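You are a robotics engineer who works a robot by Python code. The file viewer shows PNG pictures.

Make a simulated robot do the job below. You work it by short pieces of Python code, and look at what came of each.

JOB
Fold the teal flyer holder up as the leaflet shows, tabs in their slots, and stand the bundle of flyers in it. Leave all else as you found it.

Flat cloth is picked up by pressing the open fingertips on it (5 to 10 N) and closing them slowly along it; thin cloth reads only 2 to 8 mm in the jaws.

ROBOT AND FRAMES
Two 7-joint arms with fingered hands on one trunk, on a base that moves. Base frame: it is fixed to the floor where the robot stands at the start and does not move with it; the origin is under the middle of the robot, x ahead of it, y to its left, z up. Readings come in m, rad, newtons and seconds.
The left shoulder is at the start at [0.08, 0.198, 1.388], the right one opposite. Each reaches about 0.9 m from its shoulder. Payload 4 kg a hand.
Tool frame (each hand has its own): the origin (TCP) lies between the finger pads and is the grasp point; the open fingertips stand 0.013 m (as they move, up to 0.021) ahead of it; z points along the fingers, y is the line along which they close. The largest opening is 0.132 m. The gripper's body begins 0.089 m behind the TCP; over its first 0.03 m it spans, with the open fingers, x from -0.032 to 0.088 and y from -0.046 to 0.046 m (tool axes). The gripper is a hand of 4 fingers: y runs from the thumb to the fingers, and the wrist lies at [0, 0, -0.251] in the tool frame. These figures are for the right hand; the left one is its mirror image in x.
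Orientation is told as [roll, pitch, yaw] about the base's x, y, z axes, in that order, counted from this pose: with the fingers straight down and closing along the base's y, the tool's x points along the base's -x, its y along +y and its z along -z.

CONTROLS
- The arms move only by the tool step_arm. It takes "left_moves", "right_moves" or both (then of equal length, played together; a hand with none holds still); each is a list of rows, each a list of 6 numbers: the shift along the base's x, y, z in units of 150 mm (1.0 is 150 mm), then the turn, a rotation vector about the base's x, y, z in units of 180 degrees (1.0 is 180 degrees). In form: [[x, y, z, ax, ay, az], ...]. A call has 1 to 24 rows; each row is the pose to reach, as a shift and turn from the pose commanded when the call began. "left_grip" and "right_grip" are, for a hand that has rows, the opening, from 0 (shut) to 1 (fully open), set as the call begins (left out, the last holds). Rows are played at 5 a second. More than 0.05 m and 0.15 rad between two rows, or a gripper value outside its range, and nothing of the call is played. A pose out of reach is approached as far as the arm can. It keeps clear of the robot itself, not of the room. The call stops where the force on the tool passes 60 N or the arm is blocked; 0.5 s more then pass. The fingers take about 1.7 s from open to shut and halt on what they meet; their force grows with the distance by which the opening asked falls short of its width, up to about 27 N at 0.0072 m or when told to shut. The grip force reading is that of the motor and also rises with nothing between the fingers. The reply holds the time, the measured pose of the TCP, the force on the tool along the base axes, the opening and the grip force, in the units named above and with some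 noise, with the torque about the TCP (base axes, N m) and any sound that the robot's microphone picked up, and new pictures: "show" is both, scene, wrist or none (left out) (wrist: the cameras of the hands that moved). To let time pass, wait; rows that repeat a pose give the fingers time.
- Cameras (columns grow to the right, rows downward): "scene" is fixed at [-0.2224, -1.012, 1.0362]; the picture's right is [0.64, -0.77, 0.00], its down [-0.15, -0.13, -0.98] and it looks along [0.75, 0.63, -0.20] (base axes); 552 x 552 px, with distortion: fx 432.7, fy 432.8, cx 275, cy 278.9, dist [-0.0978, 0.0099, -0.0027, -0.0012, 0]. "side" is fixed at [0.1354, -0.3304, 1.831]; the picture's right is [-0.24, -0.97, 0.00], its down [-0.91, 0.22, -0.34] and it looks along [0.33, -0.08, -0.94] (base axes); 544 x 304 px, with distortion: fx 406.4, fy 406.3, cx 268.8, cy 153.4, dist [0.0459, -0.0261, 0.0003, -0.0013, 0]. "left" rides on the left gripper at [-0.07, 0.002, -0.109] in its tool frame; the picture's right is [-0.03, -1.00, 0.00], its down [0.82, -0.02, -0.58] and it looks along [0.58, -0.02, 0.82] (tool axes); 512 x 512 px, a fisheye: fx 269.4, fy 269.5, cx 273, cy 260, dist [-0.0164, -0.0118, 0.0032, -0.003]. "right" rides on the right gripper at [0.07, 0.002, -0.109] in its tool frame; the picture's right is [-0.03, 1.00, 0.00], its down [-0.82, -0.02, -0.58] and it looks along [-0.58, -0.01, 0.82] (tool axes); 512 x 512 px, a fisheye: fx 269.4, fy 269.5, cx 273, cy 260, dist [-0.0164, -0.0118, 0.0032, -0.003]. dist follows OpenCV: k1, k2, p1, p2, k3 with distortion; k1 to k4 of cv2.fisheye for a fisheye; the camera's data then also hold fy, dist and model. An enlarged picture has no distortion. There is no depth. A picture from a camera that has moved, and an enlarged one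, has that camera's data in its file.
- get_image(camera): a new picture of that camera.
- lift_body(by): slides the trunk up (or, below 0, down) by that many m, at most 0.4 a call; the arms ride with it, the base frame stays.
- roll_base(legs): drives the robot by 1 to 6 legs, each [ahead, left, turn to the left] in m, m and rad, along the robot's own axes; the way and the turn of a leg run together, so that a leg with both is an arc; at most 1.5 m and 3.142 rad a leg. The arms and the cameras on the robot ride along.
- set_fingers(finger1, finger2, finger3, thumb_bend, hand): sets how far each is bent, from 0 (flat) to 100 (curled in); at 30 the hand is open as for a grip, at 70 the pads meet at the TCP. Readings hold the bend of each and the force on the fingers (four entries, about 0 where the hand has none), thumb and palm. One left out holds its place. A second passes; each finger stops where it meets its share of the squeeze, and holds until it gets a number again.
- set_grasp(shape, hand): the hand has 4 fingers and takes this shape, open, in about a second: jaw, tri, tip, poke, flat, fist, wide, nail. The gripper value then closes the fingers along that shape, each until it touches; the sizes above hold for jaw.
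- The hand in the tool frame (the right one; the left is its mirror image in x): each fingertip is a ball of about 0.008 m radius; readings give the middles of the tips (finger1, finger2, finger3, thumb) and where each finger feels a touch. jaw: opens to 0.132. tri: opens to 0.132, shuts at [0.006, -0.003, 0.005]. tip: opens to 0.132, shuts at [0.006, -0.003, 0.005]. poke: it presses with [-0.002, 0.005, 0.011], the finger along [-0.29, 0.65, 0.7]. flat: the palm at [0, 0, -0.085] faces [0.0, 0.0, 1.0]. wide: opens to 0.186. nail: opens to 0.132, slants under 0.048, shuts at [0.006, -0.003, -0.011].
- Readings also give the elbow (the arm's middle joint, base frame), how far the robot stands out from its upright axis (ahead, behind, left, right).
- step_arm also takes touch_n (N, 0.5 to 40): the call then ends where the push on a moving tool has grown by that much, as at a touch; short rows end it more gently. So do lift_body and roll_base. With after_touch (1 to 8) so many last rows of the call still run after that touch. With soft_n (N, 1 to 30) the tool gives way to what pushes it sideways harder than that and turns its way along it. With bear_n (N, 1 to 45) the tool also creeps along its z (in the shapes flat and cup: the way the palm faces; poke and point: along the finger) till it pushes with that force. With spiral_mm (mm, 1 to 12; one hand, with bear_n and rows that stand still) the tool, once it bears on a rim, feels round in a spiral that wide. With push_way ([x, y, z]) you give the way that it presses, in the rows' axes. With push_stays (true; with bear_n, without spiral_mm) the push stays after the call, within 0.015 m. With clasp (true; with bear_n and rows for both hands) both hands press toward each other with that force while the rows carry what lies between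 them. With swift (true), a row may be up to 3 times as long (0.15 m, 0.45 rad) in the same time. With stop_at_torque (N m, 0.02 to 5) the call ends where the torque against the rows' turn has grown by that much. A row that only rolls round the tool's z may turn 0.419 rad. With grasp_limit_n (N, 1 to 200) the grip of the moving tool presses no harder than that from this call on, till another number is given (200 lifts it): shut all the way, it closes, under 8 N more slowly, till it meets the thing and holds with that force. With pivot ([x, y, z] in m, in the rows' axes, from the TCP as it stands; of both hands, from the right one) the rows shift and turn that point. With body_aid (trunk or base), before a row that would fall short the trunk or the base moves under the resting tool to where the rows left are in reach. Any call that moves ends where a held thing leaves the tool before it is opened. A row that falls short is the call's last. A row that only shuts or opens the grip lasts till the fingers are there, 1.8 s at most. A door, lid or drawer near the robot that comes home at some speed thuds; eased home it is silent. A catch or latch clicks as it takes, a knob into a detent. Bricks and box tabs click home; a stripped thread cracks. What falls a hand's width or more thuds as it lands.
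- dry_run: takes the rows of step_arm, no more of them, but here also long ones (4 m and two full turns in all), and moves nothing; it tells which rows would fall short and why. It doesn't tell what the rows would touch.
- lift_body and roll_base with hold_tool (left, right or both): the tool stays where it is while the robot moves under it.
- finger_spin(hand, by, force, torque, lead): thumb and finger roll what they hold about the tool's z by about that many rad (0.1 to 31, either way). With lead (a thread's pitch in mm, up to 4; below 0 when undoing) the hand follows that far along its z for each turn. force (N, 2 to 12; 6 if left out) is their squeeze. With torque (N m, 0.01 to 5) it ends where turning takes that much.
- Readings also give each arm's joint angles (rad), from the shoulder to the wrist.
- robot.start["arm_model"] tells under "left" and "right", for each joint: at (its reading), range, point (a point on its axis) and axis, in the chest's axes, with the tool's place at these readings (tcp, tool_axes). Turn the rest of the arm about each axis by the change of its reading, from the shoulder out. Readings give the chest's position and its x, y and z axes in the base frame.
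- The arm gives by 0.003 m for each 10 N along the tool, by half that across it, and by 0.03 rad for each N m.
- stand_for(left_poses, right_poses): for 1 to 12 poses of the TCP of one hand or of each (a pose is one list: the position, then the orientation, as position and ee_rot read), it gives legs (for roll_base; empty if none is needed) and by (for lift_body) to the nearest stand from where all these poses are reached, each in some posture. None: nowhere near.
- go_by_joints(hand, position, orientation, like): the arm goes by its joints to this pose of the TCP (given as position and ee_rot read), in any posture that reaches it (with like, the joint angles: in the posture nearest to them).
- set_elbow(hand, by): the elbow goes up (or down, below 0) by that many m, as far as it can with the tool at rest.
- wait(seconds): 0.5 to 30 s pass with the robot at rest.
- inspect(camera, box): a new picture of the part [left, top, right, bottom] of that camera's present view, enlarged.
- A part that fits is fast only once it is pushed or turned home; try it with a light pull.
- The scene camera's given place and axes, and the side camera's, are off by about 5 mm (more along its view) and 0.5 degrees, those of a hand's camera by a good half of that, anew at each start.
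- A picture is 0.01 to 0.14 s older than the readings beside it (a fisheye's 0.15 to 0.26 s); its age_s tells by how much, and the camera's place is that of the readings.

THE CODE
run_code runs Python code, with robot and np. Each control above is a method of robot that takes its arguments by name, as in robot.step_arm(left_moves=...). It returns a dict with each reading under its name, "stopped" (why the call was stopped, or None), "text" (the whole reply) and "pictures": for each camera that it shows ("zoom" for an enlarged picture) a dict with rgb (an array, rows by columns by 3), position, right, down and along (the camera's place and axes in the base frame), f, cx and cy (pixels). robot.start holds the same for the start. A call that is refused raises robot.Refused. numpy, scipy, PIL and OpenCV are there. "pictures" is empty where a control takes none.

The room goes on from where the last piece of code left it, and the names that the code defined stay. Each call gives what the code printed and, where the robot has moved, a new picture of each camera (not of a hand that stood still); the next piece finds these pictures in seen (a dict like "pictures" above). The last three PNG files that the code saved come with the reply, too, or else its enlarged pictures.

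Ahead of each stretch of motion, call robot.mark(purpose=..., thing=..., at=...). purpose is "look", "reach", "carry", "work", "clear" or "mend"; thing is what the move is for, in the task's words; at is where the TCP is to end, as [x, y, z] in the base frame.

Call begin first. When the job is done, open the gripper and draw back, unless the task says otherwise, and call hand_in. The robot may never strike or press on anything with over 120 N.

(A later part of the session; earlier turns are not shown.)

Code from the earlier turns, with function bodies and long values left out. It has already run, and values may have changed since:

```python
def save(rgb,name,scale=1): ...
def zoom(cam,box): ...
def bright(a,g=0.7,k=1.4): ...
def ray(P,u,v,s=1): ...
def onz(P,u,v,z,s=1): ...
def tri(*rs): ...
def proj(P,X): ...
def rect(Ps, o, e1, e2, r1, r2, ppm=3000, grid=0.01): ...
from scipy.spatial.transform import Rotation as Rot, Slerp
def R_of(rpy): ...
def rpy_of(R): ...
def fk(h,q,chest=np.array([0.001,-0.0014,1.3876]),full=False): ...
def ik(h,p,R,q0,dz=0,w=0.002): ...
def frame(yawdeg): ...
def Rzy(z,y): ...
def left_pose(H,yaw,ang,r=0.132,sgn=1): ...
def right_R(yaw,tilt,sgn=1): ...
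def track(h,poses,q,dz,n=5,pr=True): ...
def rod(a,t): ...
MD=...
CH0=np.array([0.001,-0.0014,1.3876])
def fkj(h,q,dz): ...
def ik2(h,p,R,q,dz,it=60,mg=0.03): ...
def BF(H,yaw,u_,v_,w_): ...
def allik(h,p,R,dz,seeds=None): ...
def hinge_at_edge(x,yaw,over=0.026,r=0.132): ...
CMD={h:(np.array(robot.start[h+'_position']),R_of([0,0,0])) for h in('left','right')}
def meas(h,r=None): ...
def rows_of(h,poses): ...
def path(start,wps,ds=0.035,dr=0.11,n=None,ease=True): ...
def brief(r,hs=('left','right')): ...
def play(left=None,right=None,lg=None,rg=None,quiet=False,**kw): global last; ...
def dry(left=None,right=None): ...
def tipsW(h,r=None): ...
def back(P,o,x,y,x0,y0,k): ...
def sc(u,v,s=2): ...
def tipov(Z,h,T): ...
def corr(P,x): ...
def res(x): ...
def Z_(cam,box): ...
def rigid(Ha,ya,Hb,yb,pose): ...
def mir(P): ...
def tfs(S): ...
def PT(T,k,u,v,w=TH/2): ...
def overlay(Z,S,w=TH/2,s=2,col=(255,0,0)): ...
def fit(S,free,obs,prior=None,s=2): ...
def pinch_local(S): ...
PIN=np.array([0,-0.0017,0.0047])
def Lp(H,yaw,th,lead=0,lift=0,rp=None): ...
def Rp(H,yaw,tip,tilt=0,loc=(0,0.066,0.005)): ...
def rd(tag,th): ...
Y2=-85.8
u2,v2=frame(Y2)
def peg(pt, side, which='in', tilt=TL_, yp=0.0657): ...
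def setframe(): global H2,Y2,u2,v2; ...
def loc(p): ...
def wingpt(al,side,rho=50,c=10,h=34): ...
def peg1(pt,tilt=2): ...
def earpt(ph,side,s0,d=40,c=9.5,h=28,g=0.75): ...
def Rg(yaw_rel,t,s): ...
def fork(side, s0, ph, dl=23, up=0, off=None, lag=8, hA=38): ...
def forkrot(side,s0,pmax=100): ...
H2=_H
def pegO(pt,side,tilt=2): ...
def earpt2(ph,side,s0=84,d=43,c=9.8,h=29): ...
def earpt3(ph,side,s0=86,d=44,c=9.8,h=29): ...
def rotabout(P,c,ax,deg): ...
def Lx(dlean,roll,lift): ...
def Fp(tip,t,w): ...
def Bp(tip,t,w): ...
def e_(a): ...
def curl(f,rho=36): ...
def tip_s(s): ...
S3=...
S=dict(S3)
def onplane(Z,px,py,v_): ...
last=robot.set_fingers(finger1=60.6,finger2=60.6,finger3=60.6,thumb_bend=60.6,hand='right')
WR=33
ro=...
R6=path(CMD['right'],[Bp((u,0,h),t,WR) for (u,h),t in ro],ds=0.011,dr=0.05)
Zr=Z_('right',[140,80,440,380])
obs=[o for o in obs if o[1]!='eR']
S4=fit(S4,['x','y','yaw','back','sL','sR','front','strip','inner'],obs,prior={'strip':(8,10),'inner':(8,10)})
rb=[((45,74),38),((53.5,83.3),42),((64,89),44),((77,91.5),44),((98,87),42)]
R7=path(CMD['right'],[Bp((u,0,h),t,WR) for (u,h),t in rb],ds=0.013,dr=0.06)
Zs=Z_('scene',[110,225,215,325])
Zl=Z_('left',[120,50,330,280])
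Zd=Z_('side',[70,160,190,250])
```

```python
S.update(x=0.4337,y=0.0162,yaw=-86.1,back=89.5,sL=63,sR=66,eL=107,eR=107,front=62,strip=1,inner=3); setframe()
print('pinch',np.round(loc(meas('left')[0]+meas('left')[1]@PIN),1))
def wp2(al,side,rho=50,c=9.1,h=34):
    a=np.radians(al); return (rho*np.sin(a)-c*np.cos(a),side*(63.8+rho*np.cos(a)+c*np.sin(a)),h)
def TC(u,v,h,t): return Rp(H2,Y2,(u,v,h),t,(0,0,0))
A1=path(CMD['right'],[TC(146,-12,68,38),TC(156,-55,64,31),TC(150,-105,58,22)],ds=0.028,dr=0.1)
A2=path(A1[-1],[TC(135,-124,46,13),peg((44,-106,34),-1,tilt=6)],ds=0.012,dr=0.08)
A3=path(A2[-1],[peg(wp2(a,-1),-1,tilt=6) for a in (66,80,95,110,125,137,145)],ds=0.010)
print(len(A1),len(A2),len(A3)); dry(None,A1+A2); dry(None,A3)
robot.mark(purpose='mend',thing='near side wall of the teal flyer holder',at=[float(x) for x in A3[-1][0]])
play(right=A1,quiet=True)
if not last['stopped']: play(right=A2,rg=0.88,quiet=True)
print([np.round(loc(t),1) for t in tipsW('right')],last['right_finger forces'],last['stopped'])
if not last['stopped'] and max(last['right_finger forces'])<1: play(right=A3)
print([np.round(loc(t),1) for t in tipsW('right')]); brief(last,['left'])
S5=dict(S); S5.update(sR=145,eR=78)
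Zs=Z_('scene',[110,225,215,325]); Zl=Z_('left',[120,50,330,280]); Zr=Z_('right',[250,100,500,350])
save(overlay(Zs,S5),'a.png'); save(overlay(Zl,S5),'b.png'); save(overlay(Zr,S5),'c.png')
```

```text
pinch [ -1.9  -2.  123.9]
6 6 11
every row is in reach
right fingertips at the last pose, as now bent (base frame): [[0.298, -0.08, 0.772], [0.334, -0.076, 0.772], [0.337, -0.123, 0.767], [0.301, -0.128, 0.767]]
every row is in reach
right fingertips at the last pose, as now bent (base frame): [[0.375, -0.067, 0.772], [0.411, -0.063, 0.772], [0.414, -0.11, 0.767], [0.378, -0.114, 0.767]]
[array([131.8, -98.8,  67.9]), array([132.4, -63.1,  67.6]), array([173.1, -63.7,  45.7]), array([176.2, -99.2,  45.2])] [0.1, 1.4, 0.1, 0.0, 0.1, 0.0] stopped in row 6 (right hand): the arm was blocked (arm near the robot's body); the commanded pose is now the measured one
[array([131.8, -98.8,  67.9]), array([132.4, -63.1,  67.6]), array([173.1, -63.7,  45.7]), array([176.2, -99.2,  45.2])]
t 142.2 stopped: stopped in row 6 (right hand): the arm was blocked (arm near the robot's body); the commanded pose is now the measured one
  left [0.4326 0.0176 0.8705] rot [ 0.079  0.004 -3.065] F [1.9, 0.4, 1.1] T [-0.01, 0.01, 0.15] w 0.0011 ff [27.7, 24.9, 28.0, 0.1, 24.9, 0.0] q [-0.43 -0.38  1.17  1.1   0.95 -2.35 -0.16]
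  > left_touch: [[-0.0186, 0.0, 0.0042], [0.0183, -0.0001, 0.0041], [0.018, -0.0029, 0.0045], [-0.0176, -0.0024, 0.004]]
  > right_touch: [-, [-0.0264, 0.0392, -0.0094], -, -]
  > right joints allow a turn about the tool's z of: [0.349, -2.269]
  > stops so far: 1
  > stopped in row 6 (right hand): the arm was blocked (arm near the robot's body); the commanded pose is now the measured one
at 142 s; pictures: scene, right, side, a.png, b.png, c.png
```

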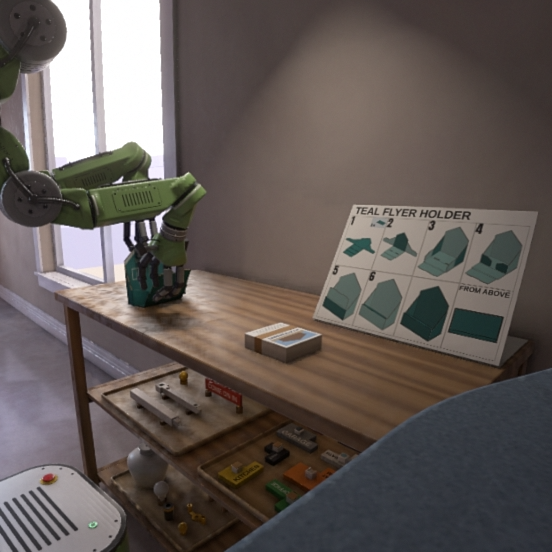

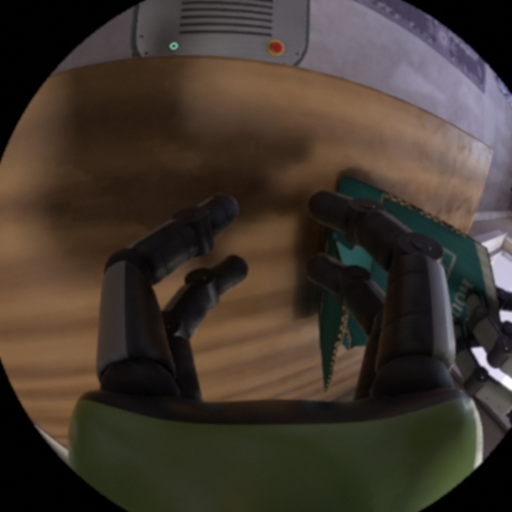

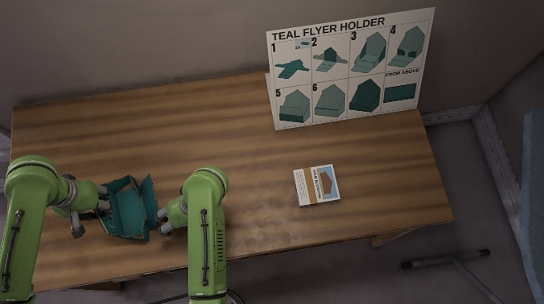

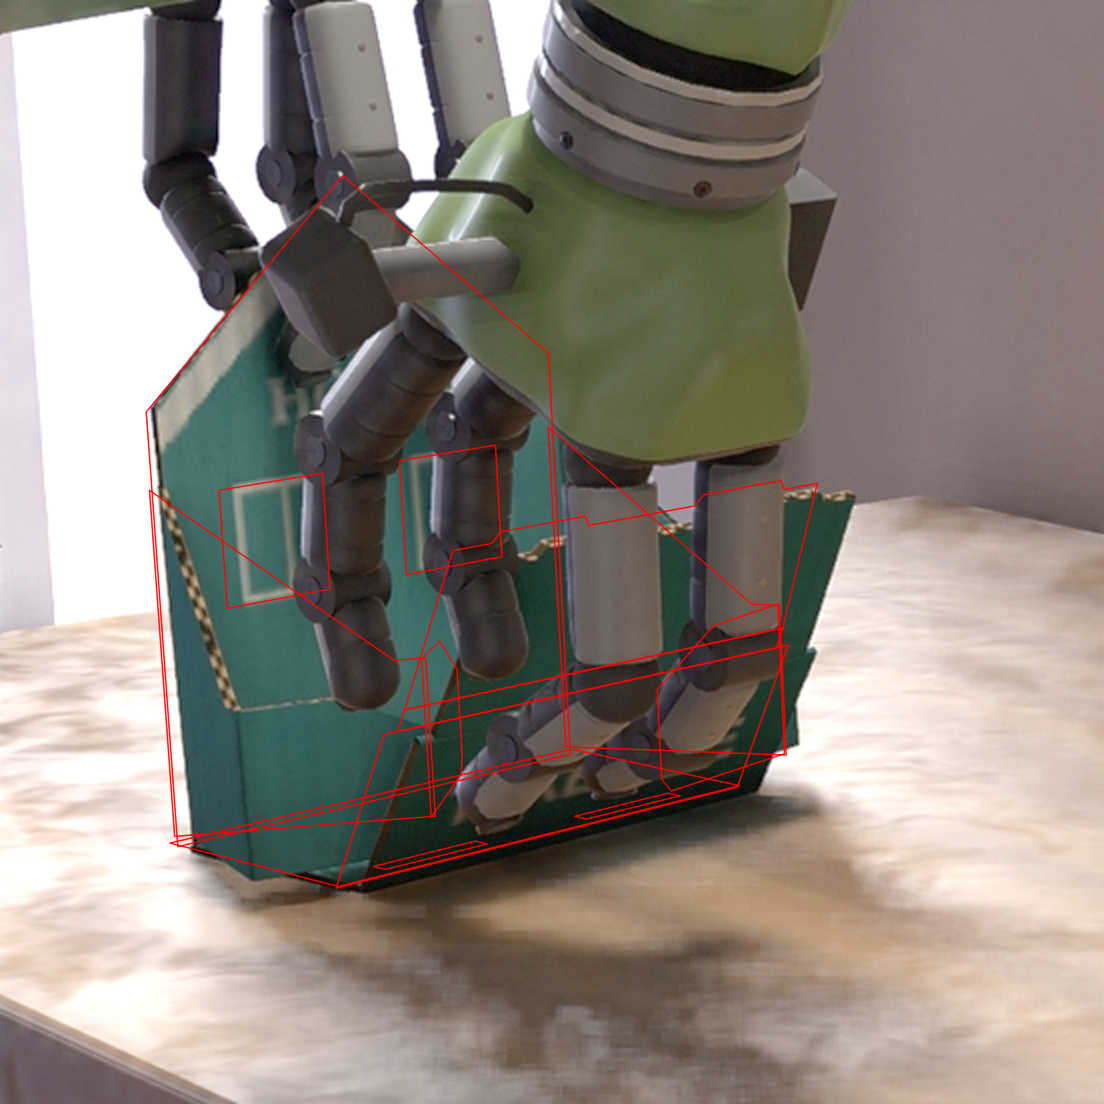

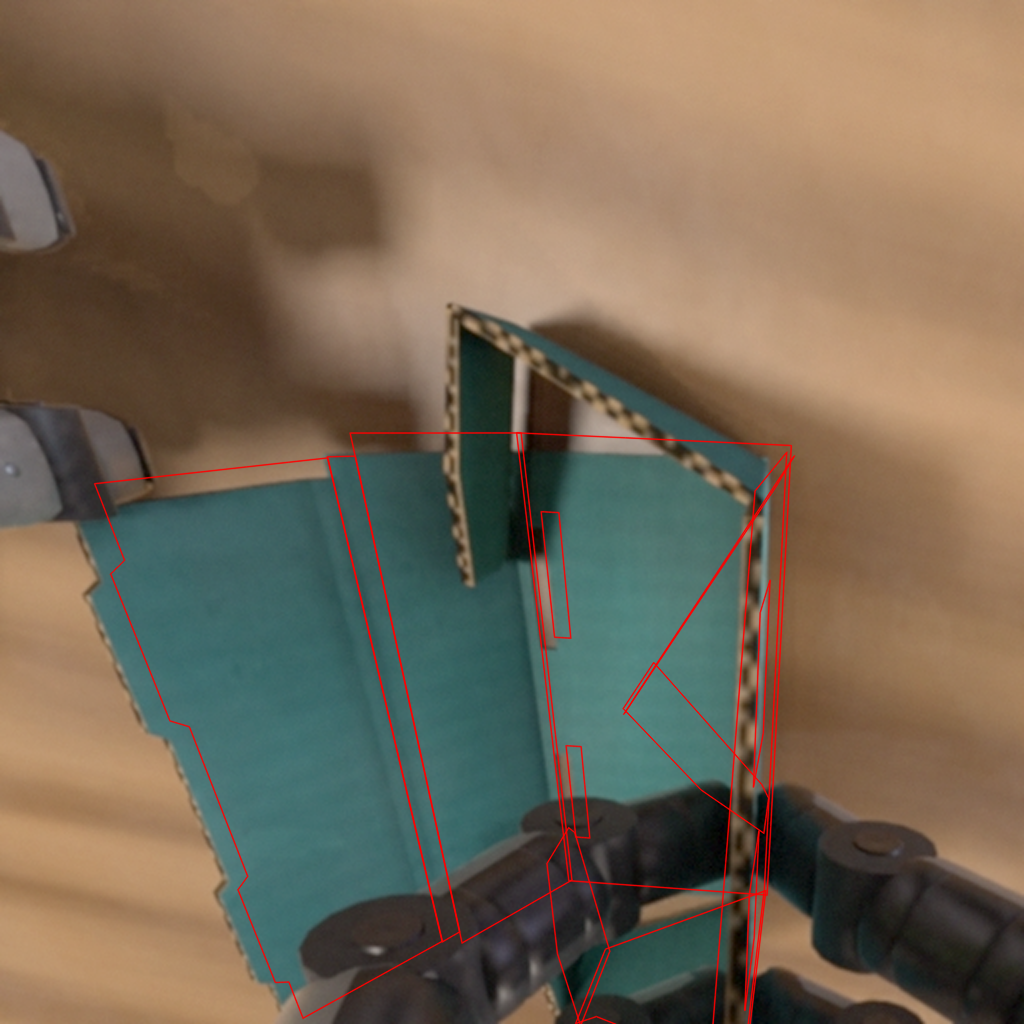

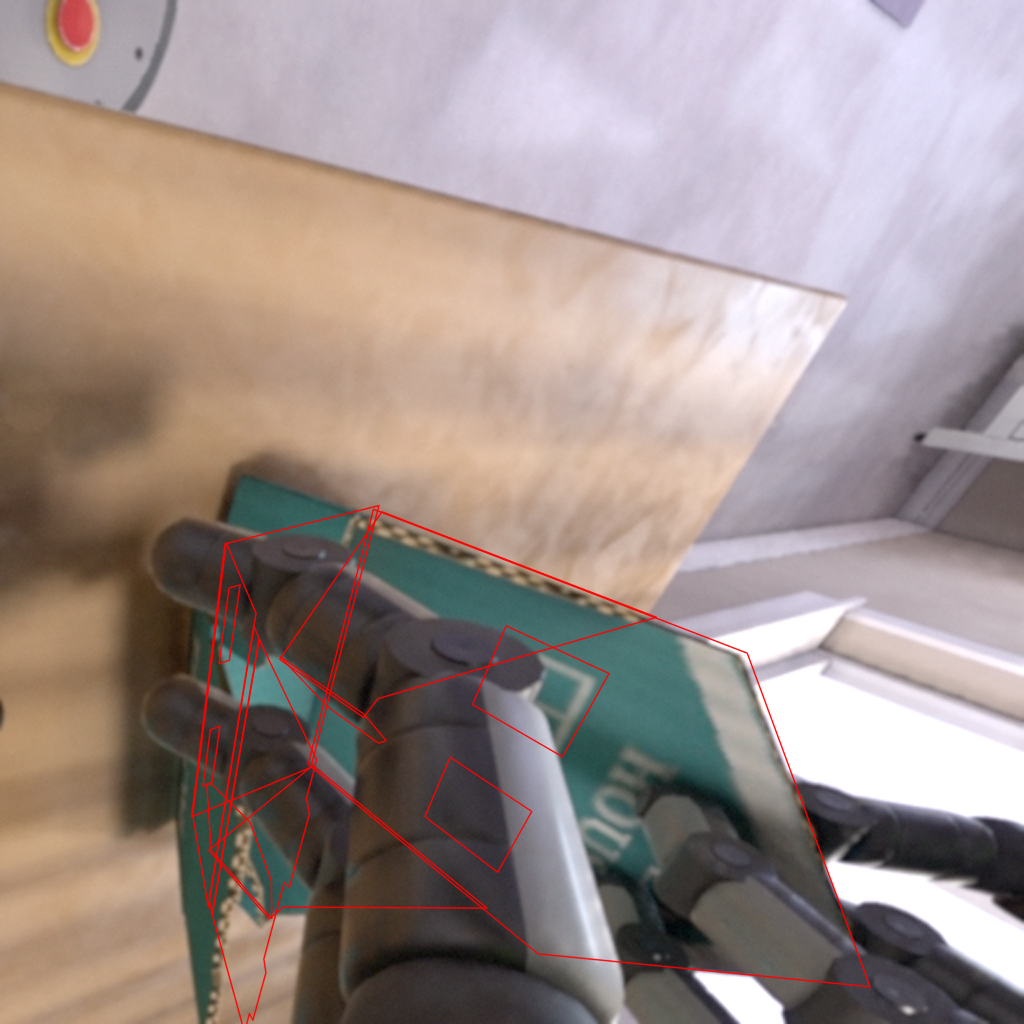

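```python
q0=np.array(last['right_joint angles']); dz=last['chest position'][2]-CH0[2]
print(np.round(MD['right'][3].T,2))
def ik_el(h,p,R,q,dz,ey,it=40):
    q=np.array(q,float)
    for k in range(it):
        a,b,J,P=fkj(h,q,dz); e=np.r_[p-a,Rot.from_matrix(R@b.T).as_rotvec(),ey-P[3][1]]
        Je=np.zeros(7)
        for i in range(3):
            d=q.copy(); d[i]+=1e-5; Je[i]=(fkj(h,d,dz)[3][3][1]-P[3][1])/1e-5
        dq=np.linalg.lstsq(np.r_[J,[Je]],e,rcond=None)[0]; q+=dq*min(1,0.2/(np.abs(dq).max()+1e-9))
    return q,fkj(h,q,dz)[3]
print(np.round(fkj('right',q0,dz)[3][3],3))
for nm,P in [('now',meas('right')),('start',A2[-1]),('end',A3[-1]),('far',peg(wp2(63,1),1,tilt=6)),('farend',peg(wp2(147,1),1,tilt=6))]:
    for ey in (-0.2,-0.25,-0.28,-0.31):
        q,Pj=ik_el('right',P[0],P[1],q0,dz,ey); print(nm,ey,np.round(q,2),np.round(Pj[3],3))
```

```text
[[-1.87 -1.15 -0.45  0.03 -2.86 -2.86 -3.  ]
 [ 1.87  2.16  1.66  2.57  2.86  2.86  3.  ]]
[ 0.067 -0.196  1.027]
now -0.2 [ 0.19  0.01 -0.22  2.22  1.85 -2.92 -0.25] [ 0.083 -0.199  0.968]
now -0.25 [ 0.19  0.02 -0.18  2.27  1.97 -3.02 -0.1 ] [ 0.093 -0.201  0.968]
now -0.28 [ 0.19 -0.02 -0.1   2.24  1.92 -2.97 -0.15] [ 0.093 -0.201  0.969]
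now -0.31 [ 0.19  0.09 -0.32  2.34  2.27 -3.31  0.19] [ 0.092 -0.201  0.969]
start -0.2 [ 0.    0.62 -1.82  2.89  0.95 -2.06 -0.95] [ 0.035 -0.198  1.076]
start -0.25 [ 0.16  0.03 -0.22  2.31  2.02 -3.09 -0.02] [ 0.089 -0.2    0.968]
start -0.28 [ 0.17 -0.03 -0.1   2.24  2.14 -3.21  0.09] [ 0.09  -0.2    0.969]
start -0.31 [ 0.18 -0.   -0.15  2.27  2.14 -3.2   0.09] [ 0.091 -0.201  0.968]
end -0.2 [ 0.02 -0.93  1.38  1.25  0.9  -2.04 -1.02] [ 0.052 -0.198  1.072]
end -0.25 [ 0.15 -0.02 -0.1   2.23  2.23 -3.32  0.21] [ 0.093 -0.201  0.969]
end -0.28 [ 0.16  0.09 -0.32  2.34  2.   -3.07 -0.04] [ 0.092 -0.201  0.969]
end -0.31 [ 0.17 -0.04 -0.06  2.22  2.08 -3.15  0.04] [ 0.093 -0.201  0.969]
far -0.2 [ 0.09 -0.85  1.38  1.18  0.98 -2.09 -1.06] [ 0.071 -0.198  1.07 ]
far -0.25 [ 0.12 -0.01 -0.02  2.14  2.11 -3.21  0.12] [ 0.109 -0.202  0.971]
far -0.28 [ 0.15  0.07 -0.2   2.26  1.99 -3.06 -0.03] [ 0.104 -0.202  0.969]
far -0.31 [ 0.16 -0.04 -0.02  2.17  2.07 -3.13  0.03] [ 0.099 -0.202  0.97 ]
farend -0.2 [ 0.06 -0.86  1.38  1.18  0.95 -2.06 -1.04] [ 0.068 -0.198  1.071]
farend -0.25 [ 0.13  0.01 -0.1   2.21  2.16 -3.25  0.16] [ 0.101 -0.201  0.969]
farend -0.28 [ 0.15  0.02 -0.15  2.24  2.17 -3.24  0.14] [ 0.098 -0.201  0.968]
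farend -0.31 [ 0.17 -0.05 -0.02  2.18  2.01 -3.08 -0.03] [ 0.096 -0.201  0.97 ]
at 142 s; pictures: none, as the robot has not moved
```

```python
a,b,J,P=fkj('right',q0,dz)
print(np.round(P,3)); print(np.round(J[3:].T,2))
p_,R_=a,b
def selfm(h,q,dz,steps,sg):
    p_,R_=fkj(h,q,dz)[:2]; q=q.copy(); prev=None; out=[]
    for k in range(steps):
        a,b,J,P=fkj(h,q,dz); nv=np.linalg.svd(J)[2][-1]
        if prev is None: nv=nv*sg*np.sign(nv[2])
        elif nv@prev<0: nv=-nv
        prev=nv; q=q+0.05*nv
        for _ in range(3):
            a,b,J,P=fkj(h,q,dz); q=q+np.linalg.pinv(J)@np.r_[p_-a,Rot.from_matrix(R_@b.T).as_rotvec()]
        out.append((q.copy(),fkj(h,q,dz)[3]))
    return out
for sg in (1,-1):
    for q,P in selfm('right',q0,dz,30,sg)[4::5]: print(sg,np.round(q,2),np.round(P[2],3),np.round(P[3],3))
```

```text
[[ 0.08  -0.198  1.408]
 [ 0.08  -0.199  1.308]
 [-0.02  -0.179  1.174]
 [ 0.067 -0.196  1.027]
 [ 0.167 -0.215  1.004]
 [ 0.369 -0.254  1.032]
 [ 0.367 -0.223  0.969]]
[[ 0.   -0.   -1.  ]
 [-0.19 -0.98  0.  ]
 [-0.19 -0.98  0.  ]
 [-0.19 -0.98  0.  ]
 [ 0.97 -0.19  0.13]
 [ 0.55 -0.37 -0.75]
 [-0.02  0.44 -0.9 ]]
1 [ 0.19 -0.74  1.14  1.25  1.21 -2.18 -1.  ] [-0.031 -0.177  1.183] [ 0.067 -0.196  1.043]
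1 [ 0.19 -0.82  1.3   1.11  1.16 -2.1  -1.08] [-0.04  -0.176  1.192] [ 0.068 -0.196  1.06 ]
1 [ 0.19 -0.89  1.45  0.97  1.11 -2.02 -1.15] [-0.048 -0.174  1.201] [ 0.07  -0.197  1.079]
1 [ 0.19 -0.95  1.6   0.82  1.07 -1.94 -1.22] [-0.054 -0.173  1.21 ] [ 0.074 -0.197  1.098]
1 [ 0.19 -1.    1.74  0.66  1.03 -1.85 -1.29] [-0.059 -0.172  1.217] [ 0.079 -0.198  1.118]
1 [ 0.19 -1.04  1.88  0.49  0.99 -1.77 -1.36] [-0.062 -0.171  1.222] [ 0.085 -0.2    1.138]
-1 [ 0.19 -0.57  0.82  1.5   1.32 -2.33 -0.86] [-0.008 -0.182  1.166] [ 0.067 -0.196  1.012]
-1 [ 0.19 -0.48  0.65  1.62  1.38 -2.4  -0.79] [ 0.004 -0.184  1.158] [ 0.069 -0.196  0.999]
-1 [ 0.19 -0.38  0.48  1.73  1.43 -2.46 -0.73] [ 0.018 -0.187  1.152] [ 0.07  -0.197  0.988]
-1 [ 0.19 -0.29  0.3   1.85  1.48 -2.52 -0.67] [ 0.033 -0.19   1.146] [ 0.071 -0.197  0.979]
-1 [ 0.19 -0.19  0.12  1.96  1.51 -2.56 -0.63] [ 0.049 -0.193  1.143] [ 0.073 -0.197  0.972]
-1 [ 0.19 -0.09 -0.08  2.06  1.54 -2.59 -0.6 ] [ 0.066 -0.196  1.14 ] [ 0.073 -0.197  0.969]
at 142 s; pictures: none, as the robot has not moved
```

```python
robot.mark(purpose='mend',thing='near side wall of the teal flyer holder',at=[float(x) for x in A2[-1][0]])
last=robot.set_elbow(hand='right',by=-0.04); brief(last,['right']); print(last['right_elbow'])
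CMD['right']=meas('right')
A2=path(CMD['right'],[TC(154,-104,55,22),TC(140,-124,46,14),peg((46,-108,34),-1,tilt=6)],ds=0.014,dr=0.07,ease=False)
print(len(A2)); dry(None,A2)
play(right=A2,rg=0.88); brief(last,['left']); print(last['right_elbow'])
print([np.round(loc(t),1) for t in tipsW('right')])
Zs=Z_('scene',[110,225,215,325]); Zl=Z_('left',[120,50,330,280]); Zd=Z_('side',[70,160,190,250])
save(overlay(Zs,S),'a.png'); save(overlay(Zl,S),'b.png'); save(overlay(Zd,S),'c.png')
```

```text
t 143.5 stopped: None
  right [ 0.3627 -0.1425  0.8066] rot [ 0.456 -0.003  0.066] F [-1.4, -0.8, -0.4] T [0.01, -0.03, 0.06] w 0.0336 ff [0.1, 1.2, 0.1, 0.0, 0.0, 0.0] q [ 0.19 -0.65  0.98  1.39  1.28 -2.27 -0.92]
  > left_touch: [[-0.0188, 0.0003, 0.0041], [0.018, -0.0006, 0.0047], [0.0176, -0.0036, 0.0049], [-0.0175, -0.0027, 0.0041]]
  > right_touch: [-, [-0.0252, 0.042, -0.0095], -, -]
  > stops so far: 1
[0.0661, -0.1946, 1.0213]
6
every row is in reach
right fingertips at the last pose, as now bent (base frame): [[0.296, -0.081, 0.77], [0.332, -0.076, 0.771], [0.336, -0.125, 0.764], [0.3, -0.13, 0.765]]
t 144.7 stopped: stopped in row 2 (right hand): the arm was blocked (arm near the robot's body); the commanded pose is now the measured one
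  right [ 0.3578 -0.1438  0.8036] rot [ 0.437 -0.001  0.064] F [-0.1, 0.5, -1.0] T [-0.02, -0.01, 0.0] w 0.0899 ff [0.0, 0.1, 0.0, 0.0, 0.0, 0.0] q [ 0.18 -0.66  0.96  1.44  1.27 -2.29 -0.9 ]
  > left_touch: [[-0.0176, 0.0002, 0.0047], [0.017, 0.0001, 0.0039], [0.0179, -0.0026, 0.0039], [-0.0189, -0.0033, 0.0044]]
  > right joints allow a turn about the tool's z of: [0.175, -2.269]
  > stops so far: 2
  > stopped in row 2 (right hand): the arm was blocked (arm near the robot's body); the commanded pose is now the measured one
t 144.7 stopped: stopped in row 2 (right hand): the arm was blocked (arm near the robot's body); the commanded pose is now the measured one
  left [0.4315 0.016  0.8687] rot [ 0.078  0.004 -3.069] F [-0.2, 0.5, 0.9] T [-0.05, 0.0, 0.0] w 0.0011 ff [26.3, 26.4, 26.4, 0.1, 26.7, 0.1] q [-0.43 -0.39  1.21  1.08  0.95 -2.36 -0.17]
  > left_touch: [[-0.0176, 0.0002, 0.0047], [0.017, 0.0001, 0.0039], [0.0179, -0.0026, 0.0039], [-0.0189, -0.0033, 0.0044]]
  > right joints allow a turn about the tool's z of: [0.175, -2.269]
  > stops so far: 2
  > stopped in row 2 (right hand): the arm was blocked (arm near the robot's body); the commanded pose is now the measured one
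[0.0587, -0.1956, 1.0196]
[array([ 102.9, -104. ,   79.5]), array([102.6, -67.9,  80.7]), array([200.8, -68.4,  32.7]), array([ 201.2, -104.7,   34.4])]
at 145 s; pictures: scene, right, side, a.png, b.png, c.png
```

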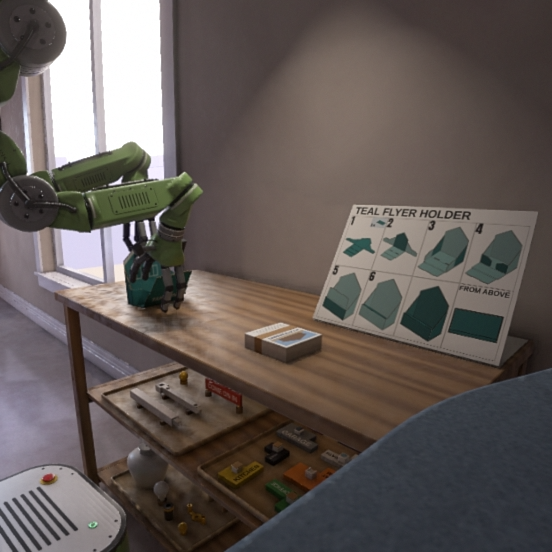

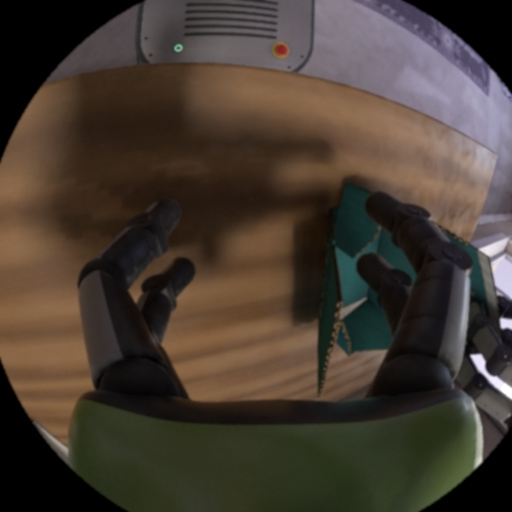

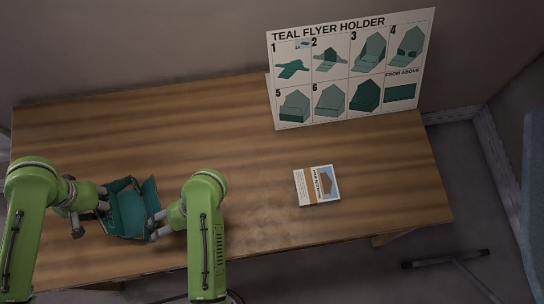

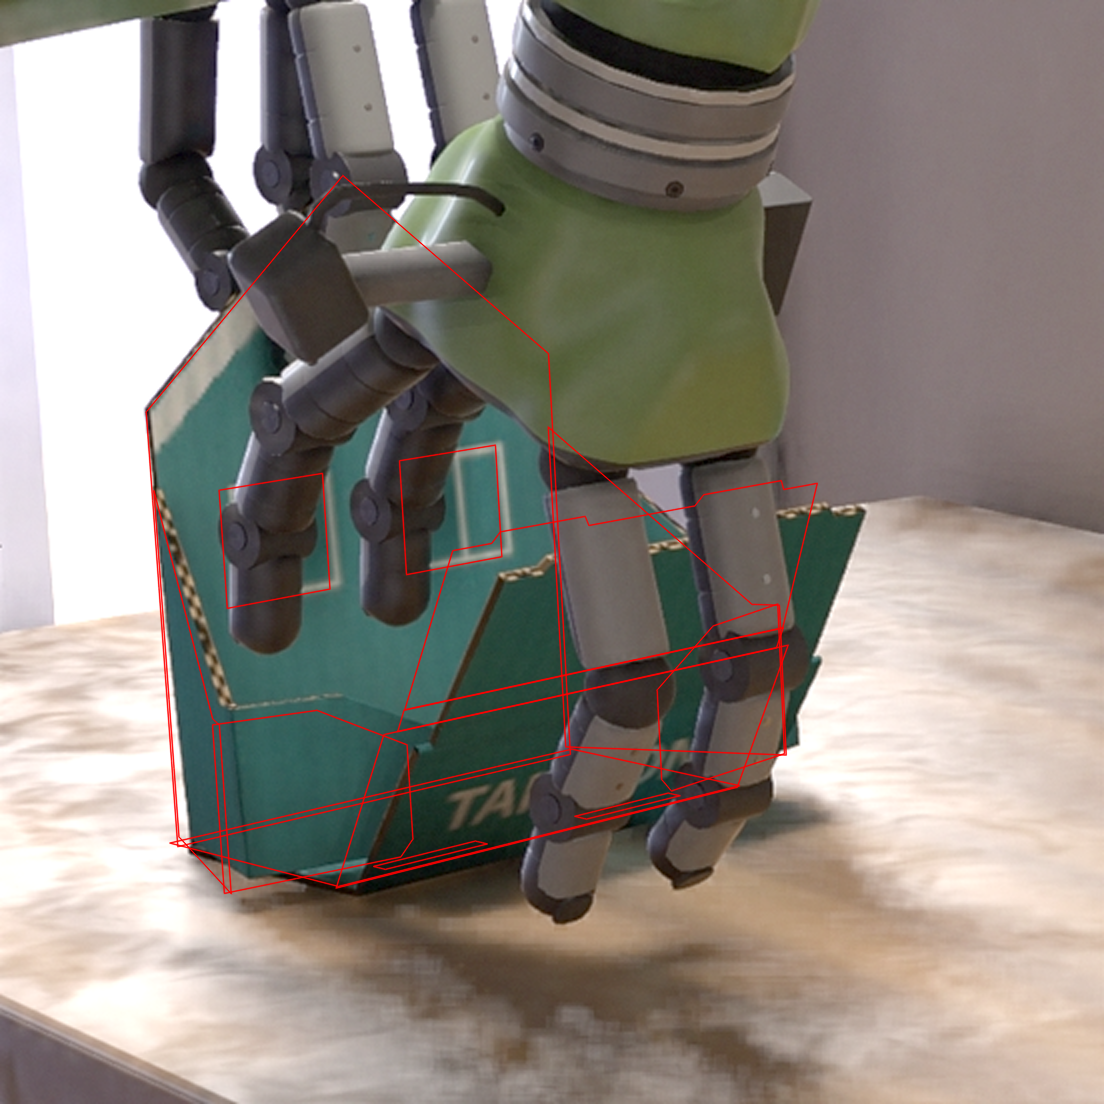

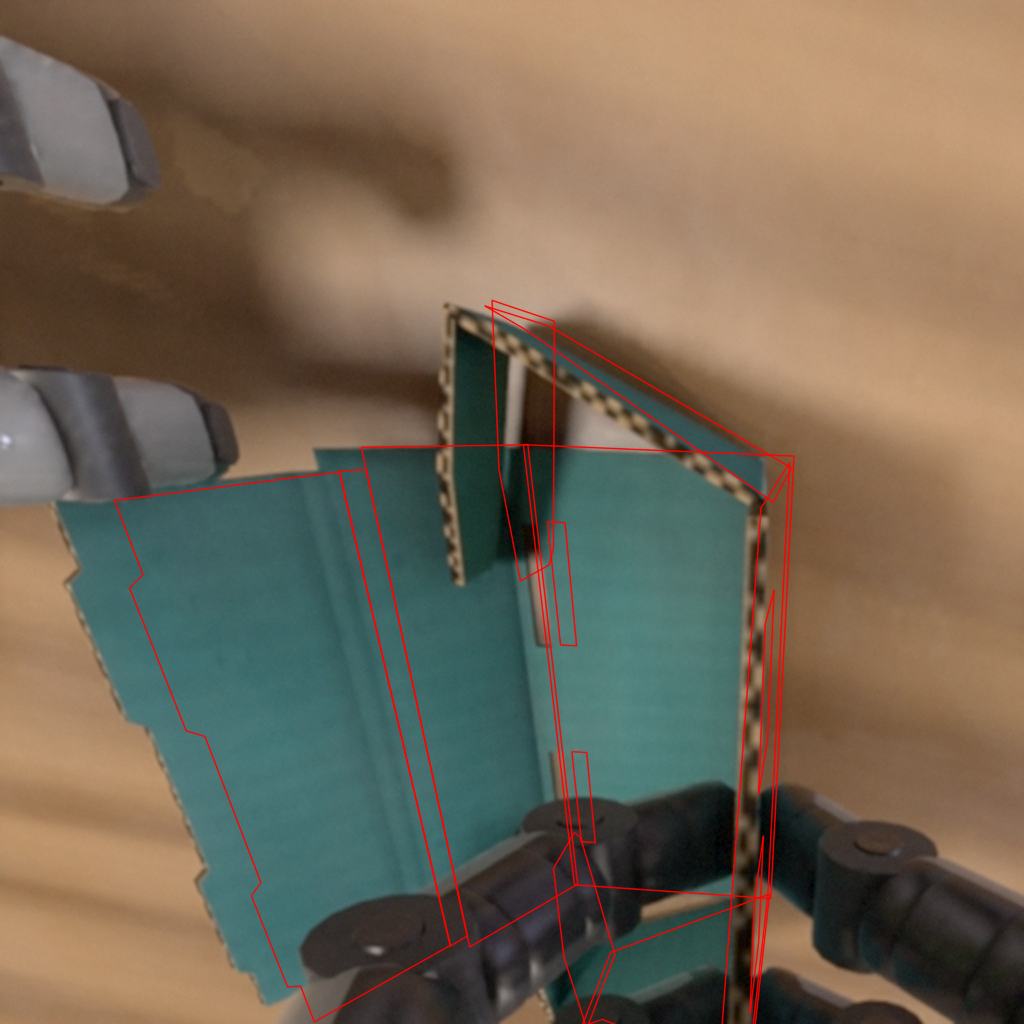

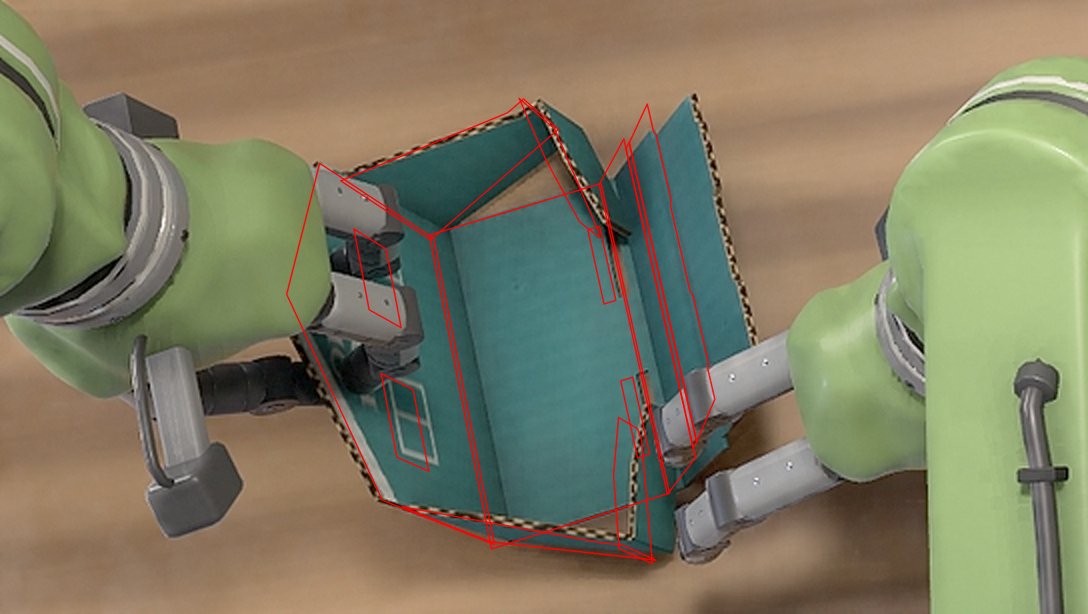

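```python
S5=dict(S); S5.update(y=S['y']-0.008,back=85.5,front=58,eR=102,eL=100)
obs=[(Zs,'base',(0,-65.3,0),(190,852)),(Zs,'back',(-114,-63.8,0),(148,409)),(Zs,'front',(118.4,-65.3,0),(413,751)),(Zs,'front',(70,-65.3,0),(361,892)),(Zs,'front',(118.4,65.3,-1.1),(821,659)),
(Zs,'inner',(170.6,-58.4,0),(503,577)),(Zs,'inner',(170.6,58.4,-1.1),(865,511)),(Zs,'sR',(-45,-129,-1.1),(231,709)),(Zs,'sR',(-2.3,-129,-1.1),(247,877)),(Zs,'sL',(-2.3,129,-1.1),(800,745)),
(Zl,'sR',(-45,-129,-1.1),(445,305)),(Zl,'front',(118.4,-65.3),(316,450)),(Zl,'eR',(-31,-181.2,0),(460,584)),(Zl,'back',(-114,-63.8,0),(758,503)),(Zl,'base',(0,-65.3),(765,459)),
(Zd,'sL',(-45,129,-1.1),(539,100)),(Zd,'eL',(-31,181.2,0),(612,226)),(Zd,'inner',(170.6,58.4,0),(694,95)),(Zd,'eR',(-31,-181.2,0),(645,409)),(Zd,'sR',(-45,-129,-1.1),(633,539)),(Zd,'back',(-114,-63.8,0),(382,500))]
S5=fit(S5,['x','y','yaw','pitch','back','sL','sR','eL','eR','front','strip','inner'],obs,prior={'strip':(1,2),'inner':(3,2),'pitch':(0,0.5)})
S=dict(S5); setframe()
print('pinch',np.round(loc(meas('left')[0]+meas('left')[1]@PIN),1),'TCP R',np.round(loc(meas('right')[0]),1))
T=tfs(S); print('ear tips',np.round(loc(PT(T,'eL',-2.3,180,-1.1)),1),np.round(loc(PT(T,'eR',-2.3,-180,-1.1)),1))
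save(overlay(Zs,S),'a.png'); save(overlay(Zd,S),'b.png')
```

```text
{'x': 0.4345, 'y': 0.0079, 'yaw': -86.0, 'pitch': 0.1, 'back': 85.7, 'sL': 69.8, 'sR': 67.3, 'eL': 97.5, 'eR': 100.4, 'front': 58.2, 'strip': -0.3, 'inner': 1.8} res mm [ 0.  -0.1 -0.5  0.9  0.9 -0.5 -0.1  0.8  0.3  0.3 -0.6 -0.   0.3 -0.4 -0.5  0.8  0.2  1.5 -0.8  1.   1.1 -1.  -0.3 -0.8  0.8  0.2  0.7  0.9 -1.1 -0.9  0.5
  0.5 -0.7 -1.2  0.1 -0.8  0.6 -2.3 -0.2  0.4 -0.3 -0.2 -0.7 -0.6  0.1]
pinch [ -9.6  -2.4 121.8] TCP R [146.  -87.1  61.5]
ear tips [73.1 36.8  7.7] [ 71.8 -39.4   7.6]
at 145 s; pictures: a.png, b.png
```

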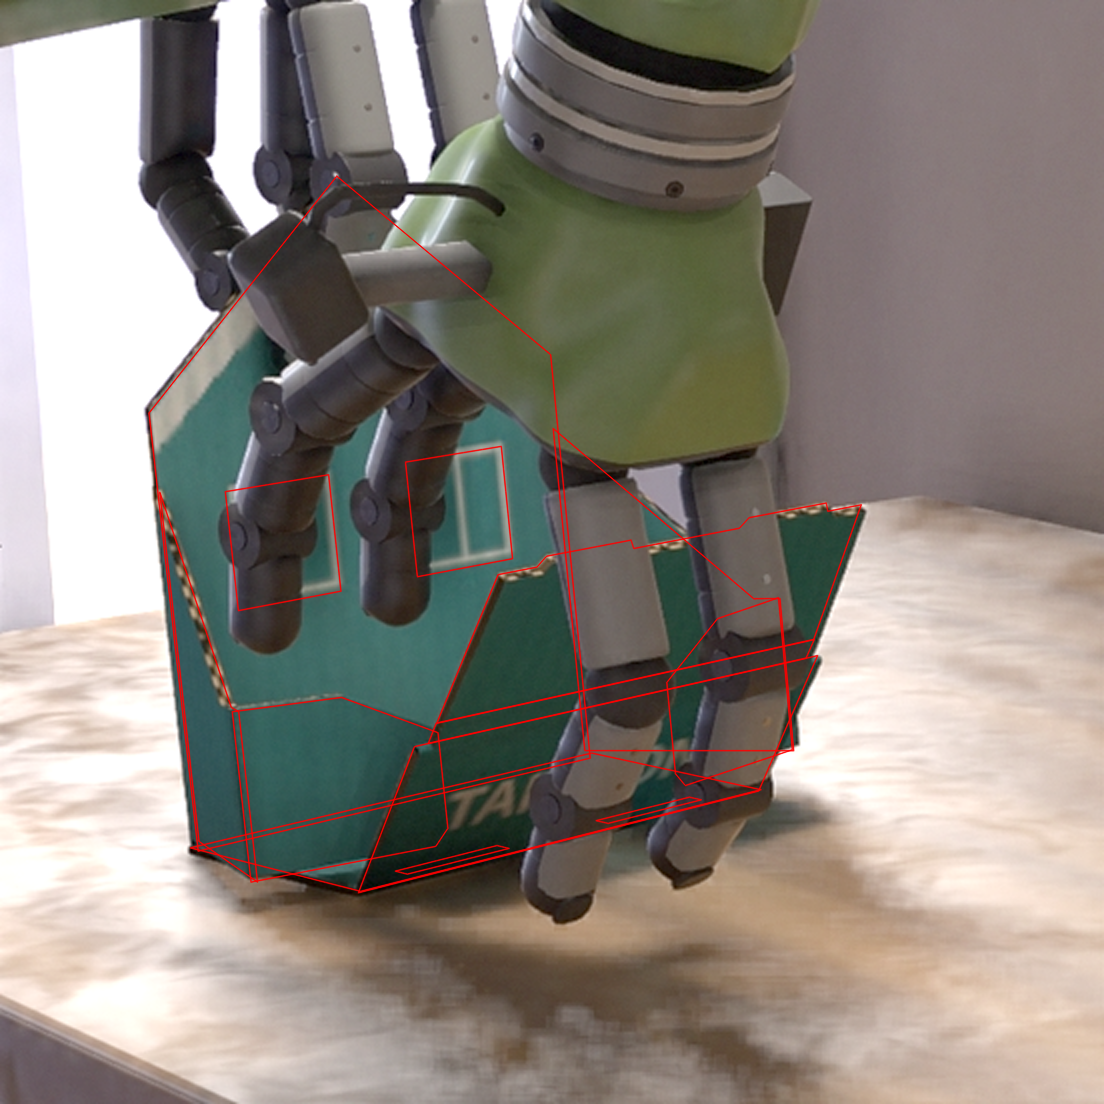

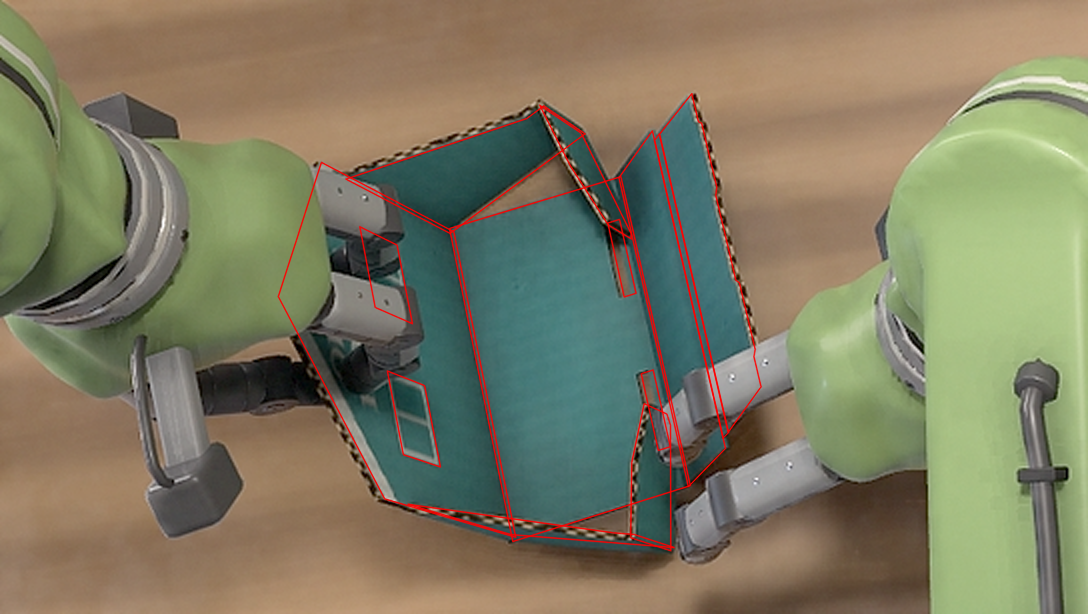

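```python
CMD['left']=meas('left'); Lm=CMD['left']
Lr=[(Lm[0]+u2*d/1000,Lm[1]) for d in (0,0.5,2.5,5.5,8,9)]
robot.mark(purpose='mend',thing='back wall of the teal flyer holder',at=[float(x) for x in Lr[-1][0]])
play(left=Lr,bear_n=7,push_way=[0,0,-1],push_stays=True)
print('pinch',np.round(loc(meas('left')[0]+meas('left')[1]@PIN),1))
CMD['right']=meas('right')
A2=path(CMD['right'],[TC(133,-86,68,14),TC(116,-94,72,7),TC(111,-116,69,6),TC(110,-126,54,6),peg((44,-107,34),-1,tilt=6)],ds=0.014,dr=0.07)
print(len(A2),[np.round(loc(p)).tolist() for p,R in A2]); dry(None,A2)
robot.mark(purpose='mend',thing='near side wall of the teal flyer holder',at=[float(x) for x in A2[-1][0]])
play(right=A2,rg=0.88); brief(last,['left']); print(last['right_elbow'])
print([np.round(loc(t),1) for t in tipsW('right')])
S.update(back=89.7,eR=106,eL=104)
Zs=Z_('scene',[110,225,215,325]); Zl=Z_('left',[120,50,330,280]); Zd=Z_('side',[70,160,190,250])
save(overlay(Zs,S),'a.png'); save(overlay(Zl,S),'b.png'); save(overlay(Zd,S),'c.png')
```

```text
t 146.5 stopped: None
  left [0.4326 0.0089 0.8697] rot [ 0.076  0.006 -3.069] F [-1.2, 3.0, 7.0] T [0.13, 0.06, -0.05] w 0.0013 ff [27.0, 26.9, 27.3, 0.0, 28.1, 0.1] q [-0.45 -0.37  1.2   1.06  0.94 -2.35 -0.16]
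  > left_touch: [[-0.0178, 0.0008, 0.004], [0.0174, 0.0, 0.0035], [0.0174, -0.0032, 0.0048], [-0.0186, -0.0026, 0.004]]
  > left joints allow a turn about the tool's z of: [3.142, -3.316]
  > stops so far: 2
pinch [ -2.4  -1.8 122.8]
11 [[144.0, -87.0, 62.0], [141.0, -87.0, 64.0], [137.0, -86.0, 66.0], [131.0, -86.0, 69.0], [120.0, -90.0, 71.0], [114.0, -99.0, 72.0], [111.0, -114.0, 70.0], [110.0, -123.0, 62.0], [110.0, -126.0, 50.0], [110.0, -126.0, 41.0], [110.0, -125.0, 32.0]]
every row is in reach
right fingertips at the last pose, as now bent (base frame): [[0.295, -0.046, 0.774], [0.331, -0.043, 0.775], [0.34, -0.174, 0.761], [0.304, -0.177, 0.762]]
t 149.1 stopped: None
  right [ 0.3164 -0.1109  0.7746] rot [ 0.104 -0.005  0.075] F [-0.6, 1.4, -0.4] T [0.02, -0.02, -0.01] w 0.1171 ff [0.0, 0.0, 0.1, 0.1, 0.0, 0.0] q [-0.25 -0.77  0.88  1.6   0.81 -2.08 -0.68]
  > left_touch: [[-0.0177, 0.0005, 0.0031], [0.0176, -0.0003, 0.0045], [0.0178, -0.0027, 0.0054], [-0.0183, -0.0026, 0.0033]]
  > right joints allow a turn about the tool's z of: [3.84, -2.443]
  > stops so far: 2
t 149.1 stopped: None
  left [0.4329 0.0087 0.8697] rot [ 0.077  0.007 -3.07 ] F [-0.7, 0.9, 7.5] T [0.09, 0.05, -0.04] w 0.0013 ff [27.2, 26.9, 27.3, 0.0, 28.0, 0.0] q [-0.45 -0.37  1.2   1.06  0.94 -2.34 -0.16]
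  > left_touch: [[-0.0177, 0.0005, 0.0031], [0.0176, -0.0003, 0.0045], [0.0178, -0.0027, 0.0054], [-0.0183, -0.0026, 0.0033]]
  > right joints allow a turn about the tool's z of: [3.84, -2.443]
  > stops so far: 2
[0.0196, -0.2159, 1.0191]
[array([  44.6, -143.9,   33. ]), array([  43.9, -108.4,   34.5]), array([ 175.2, -108. ,   19.7]), array([ 175.1, -143.5,   20.4])]
at 149 s; pictures: scene, right, left, side, a.png, b.png, c.png
```

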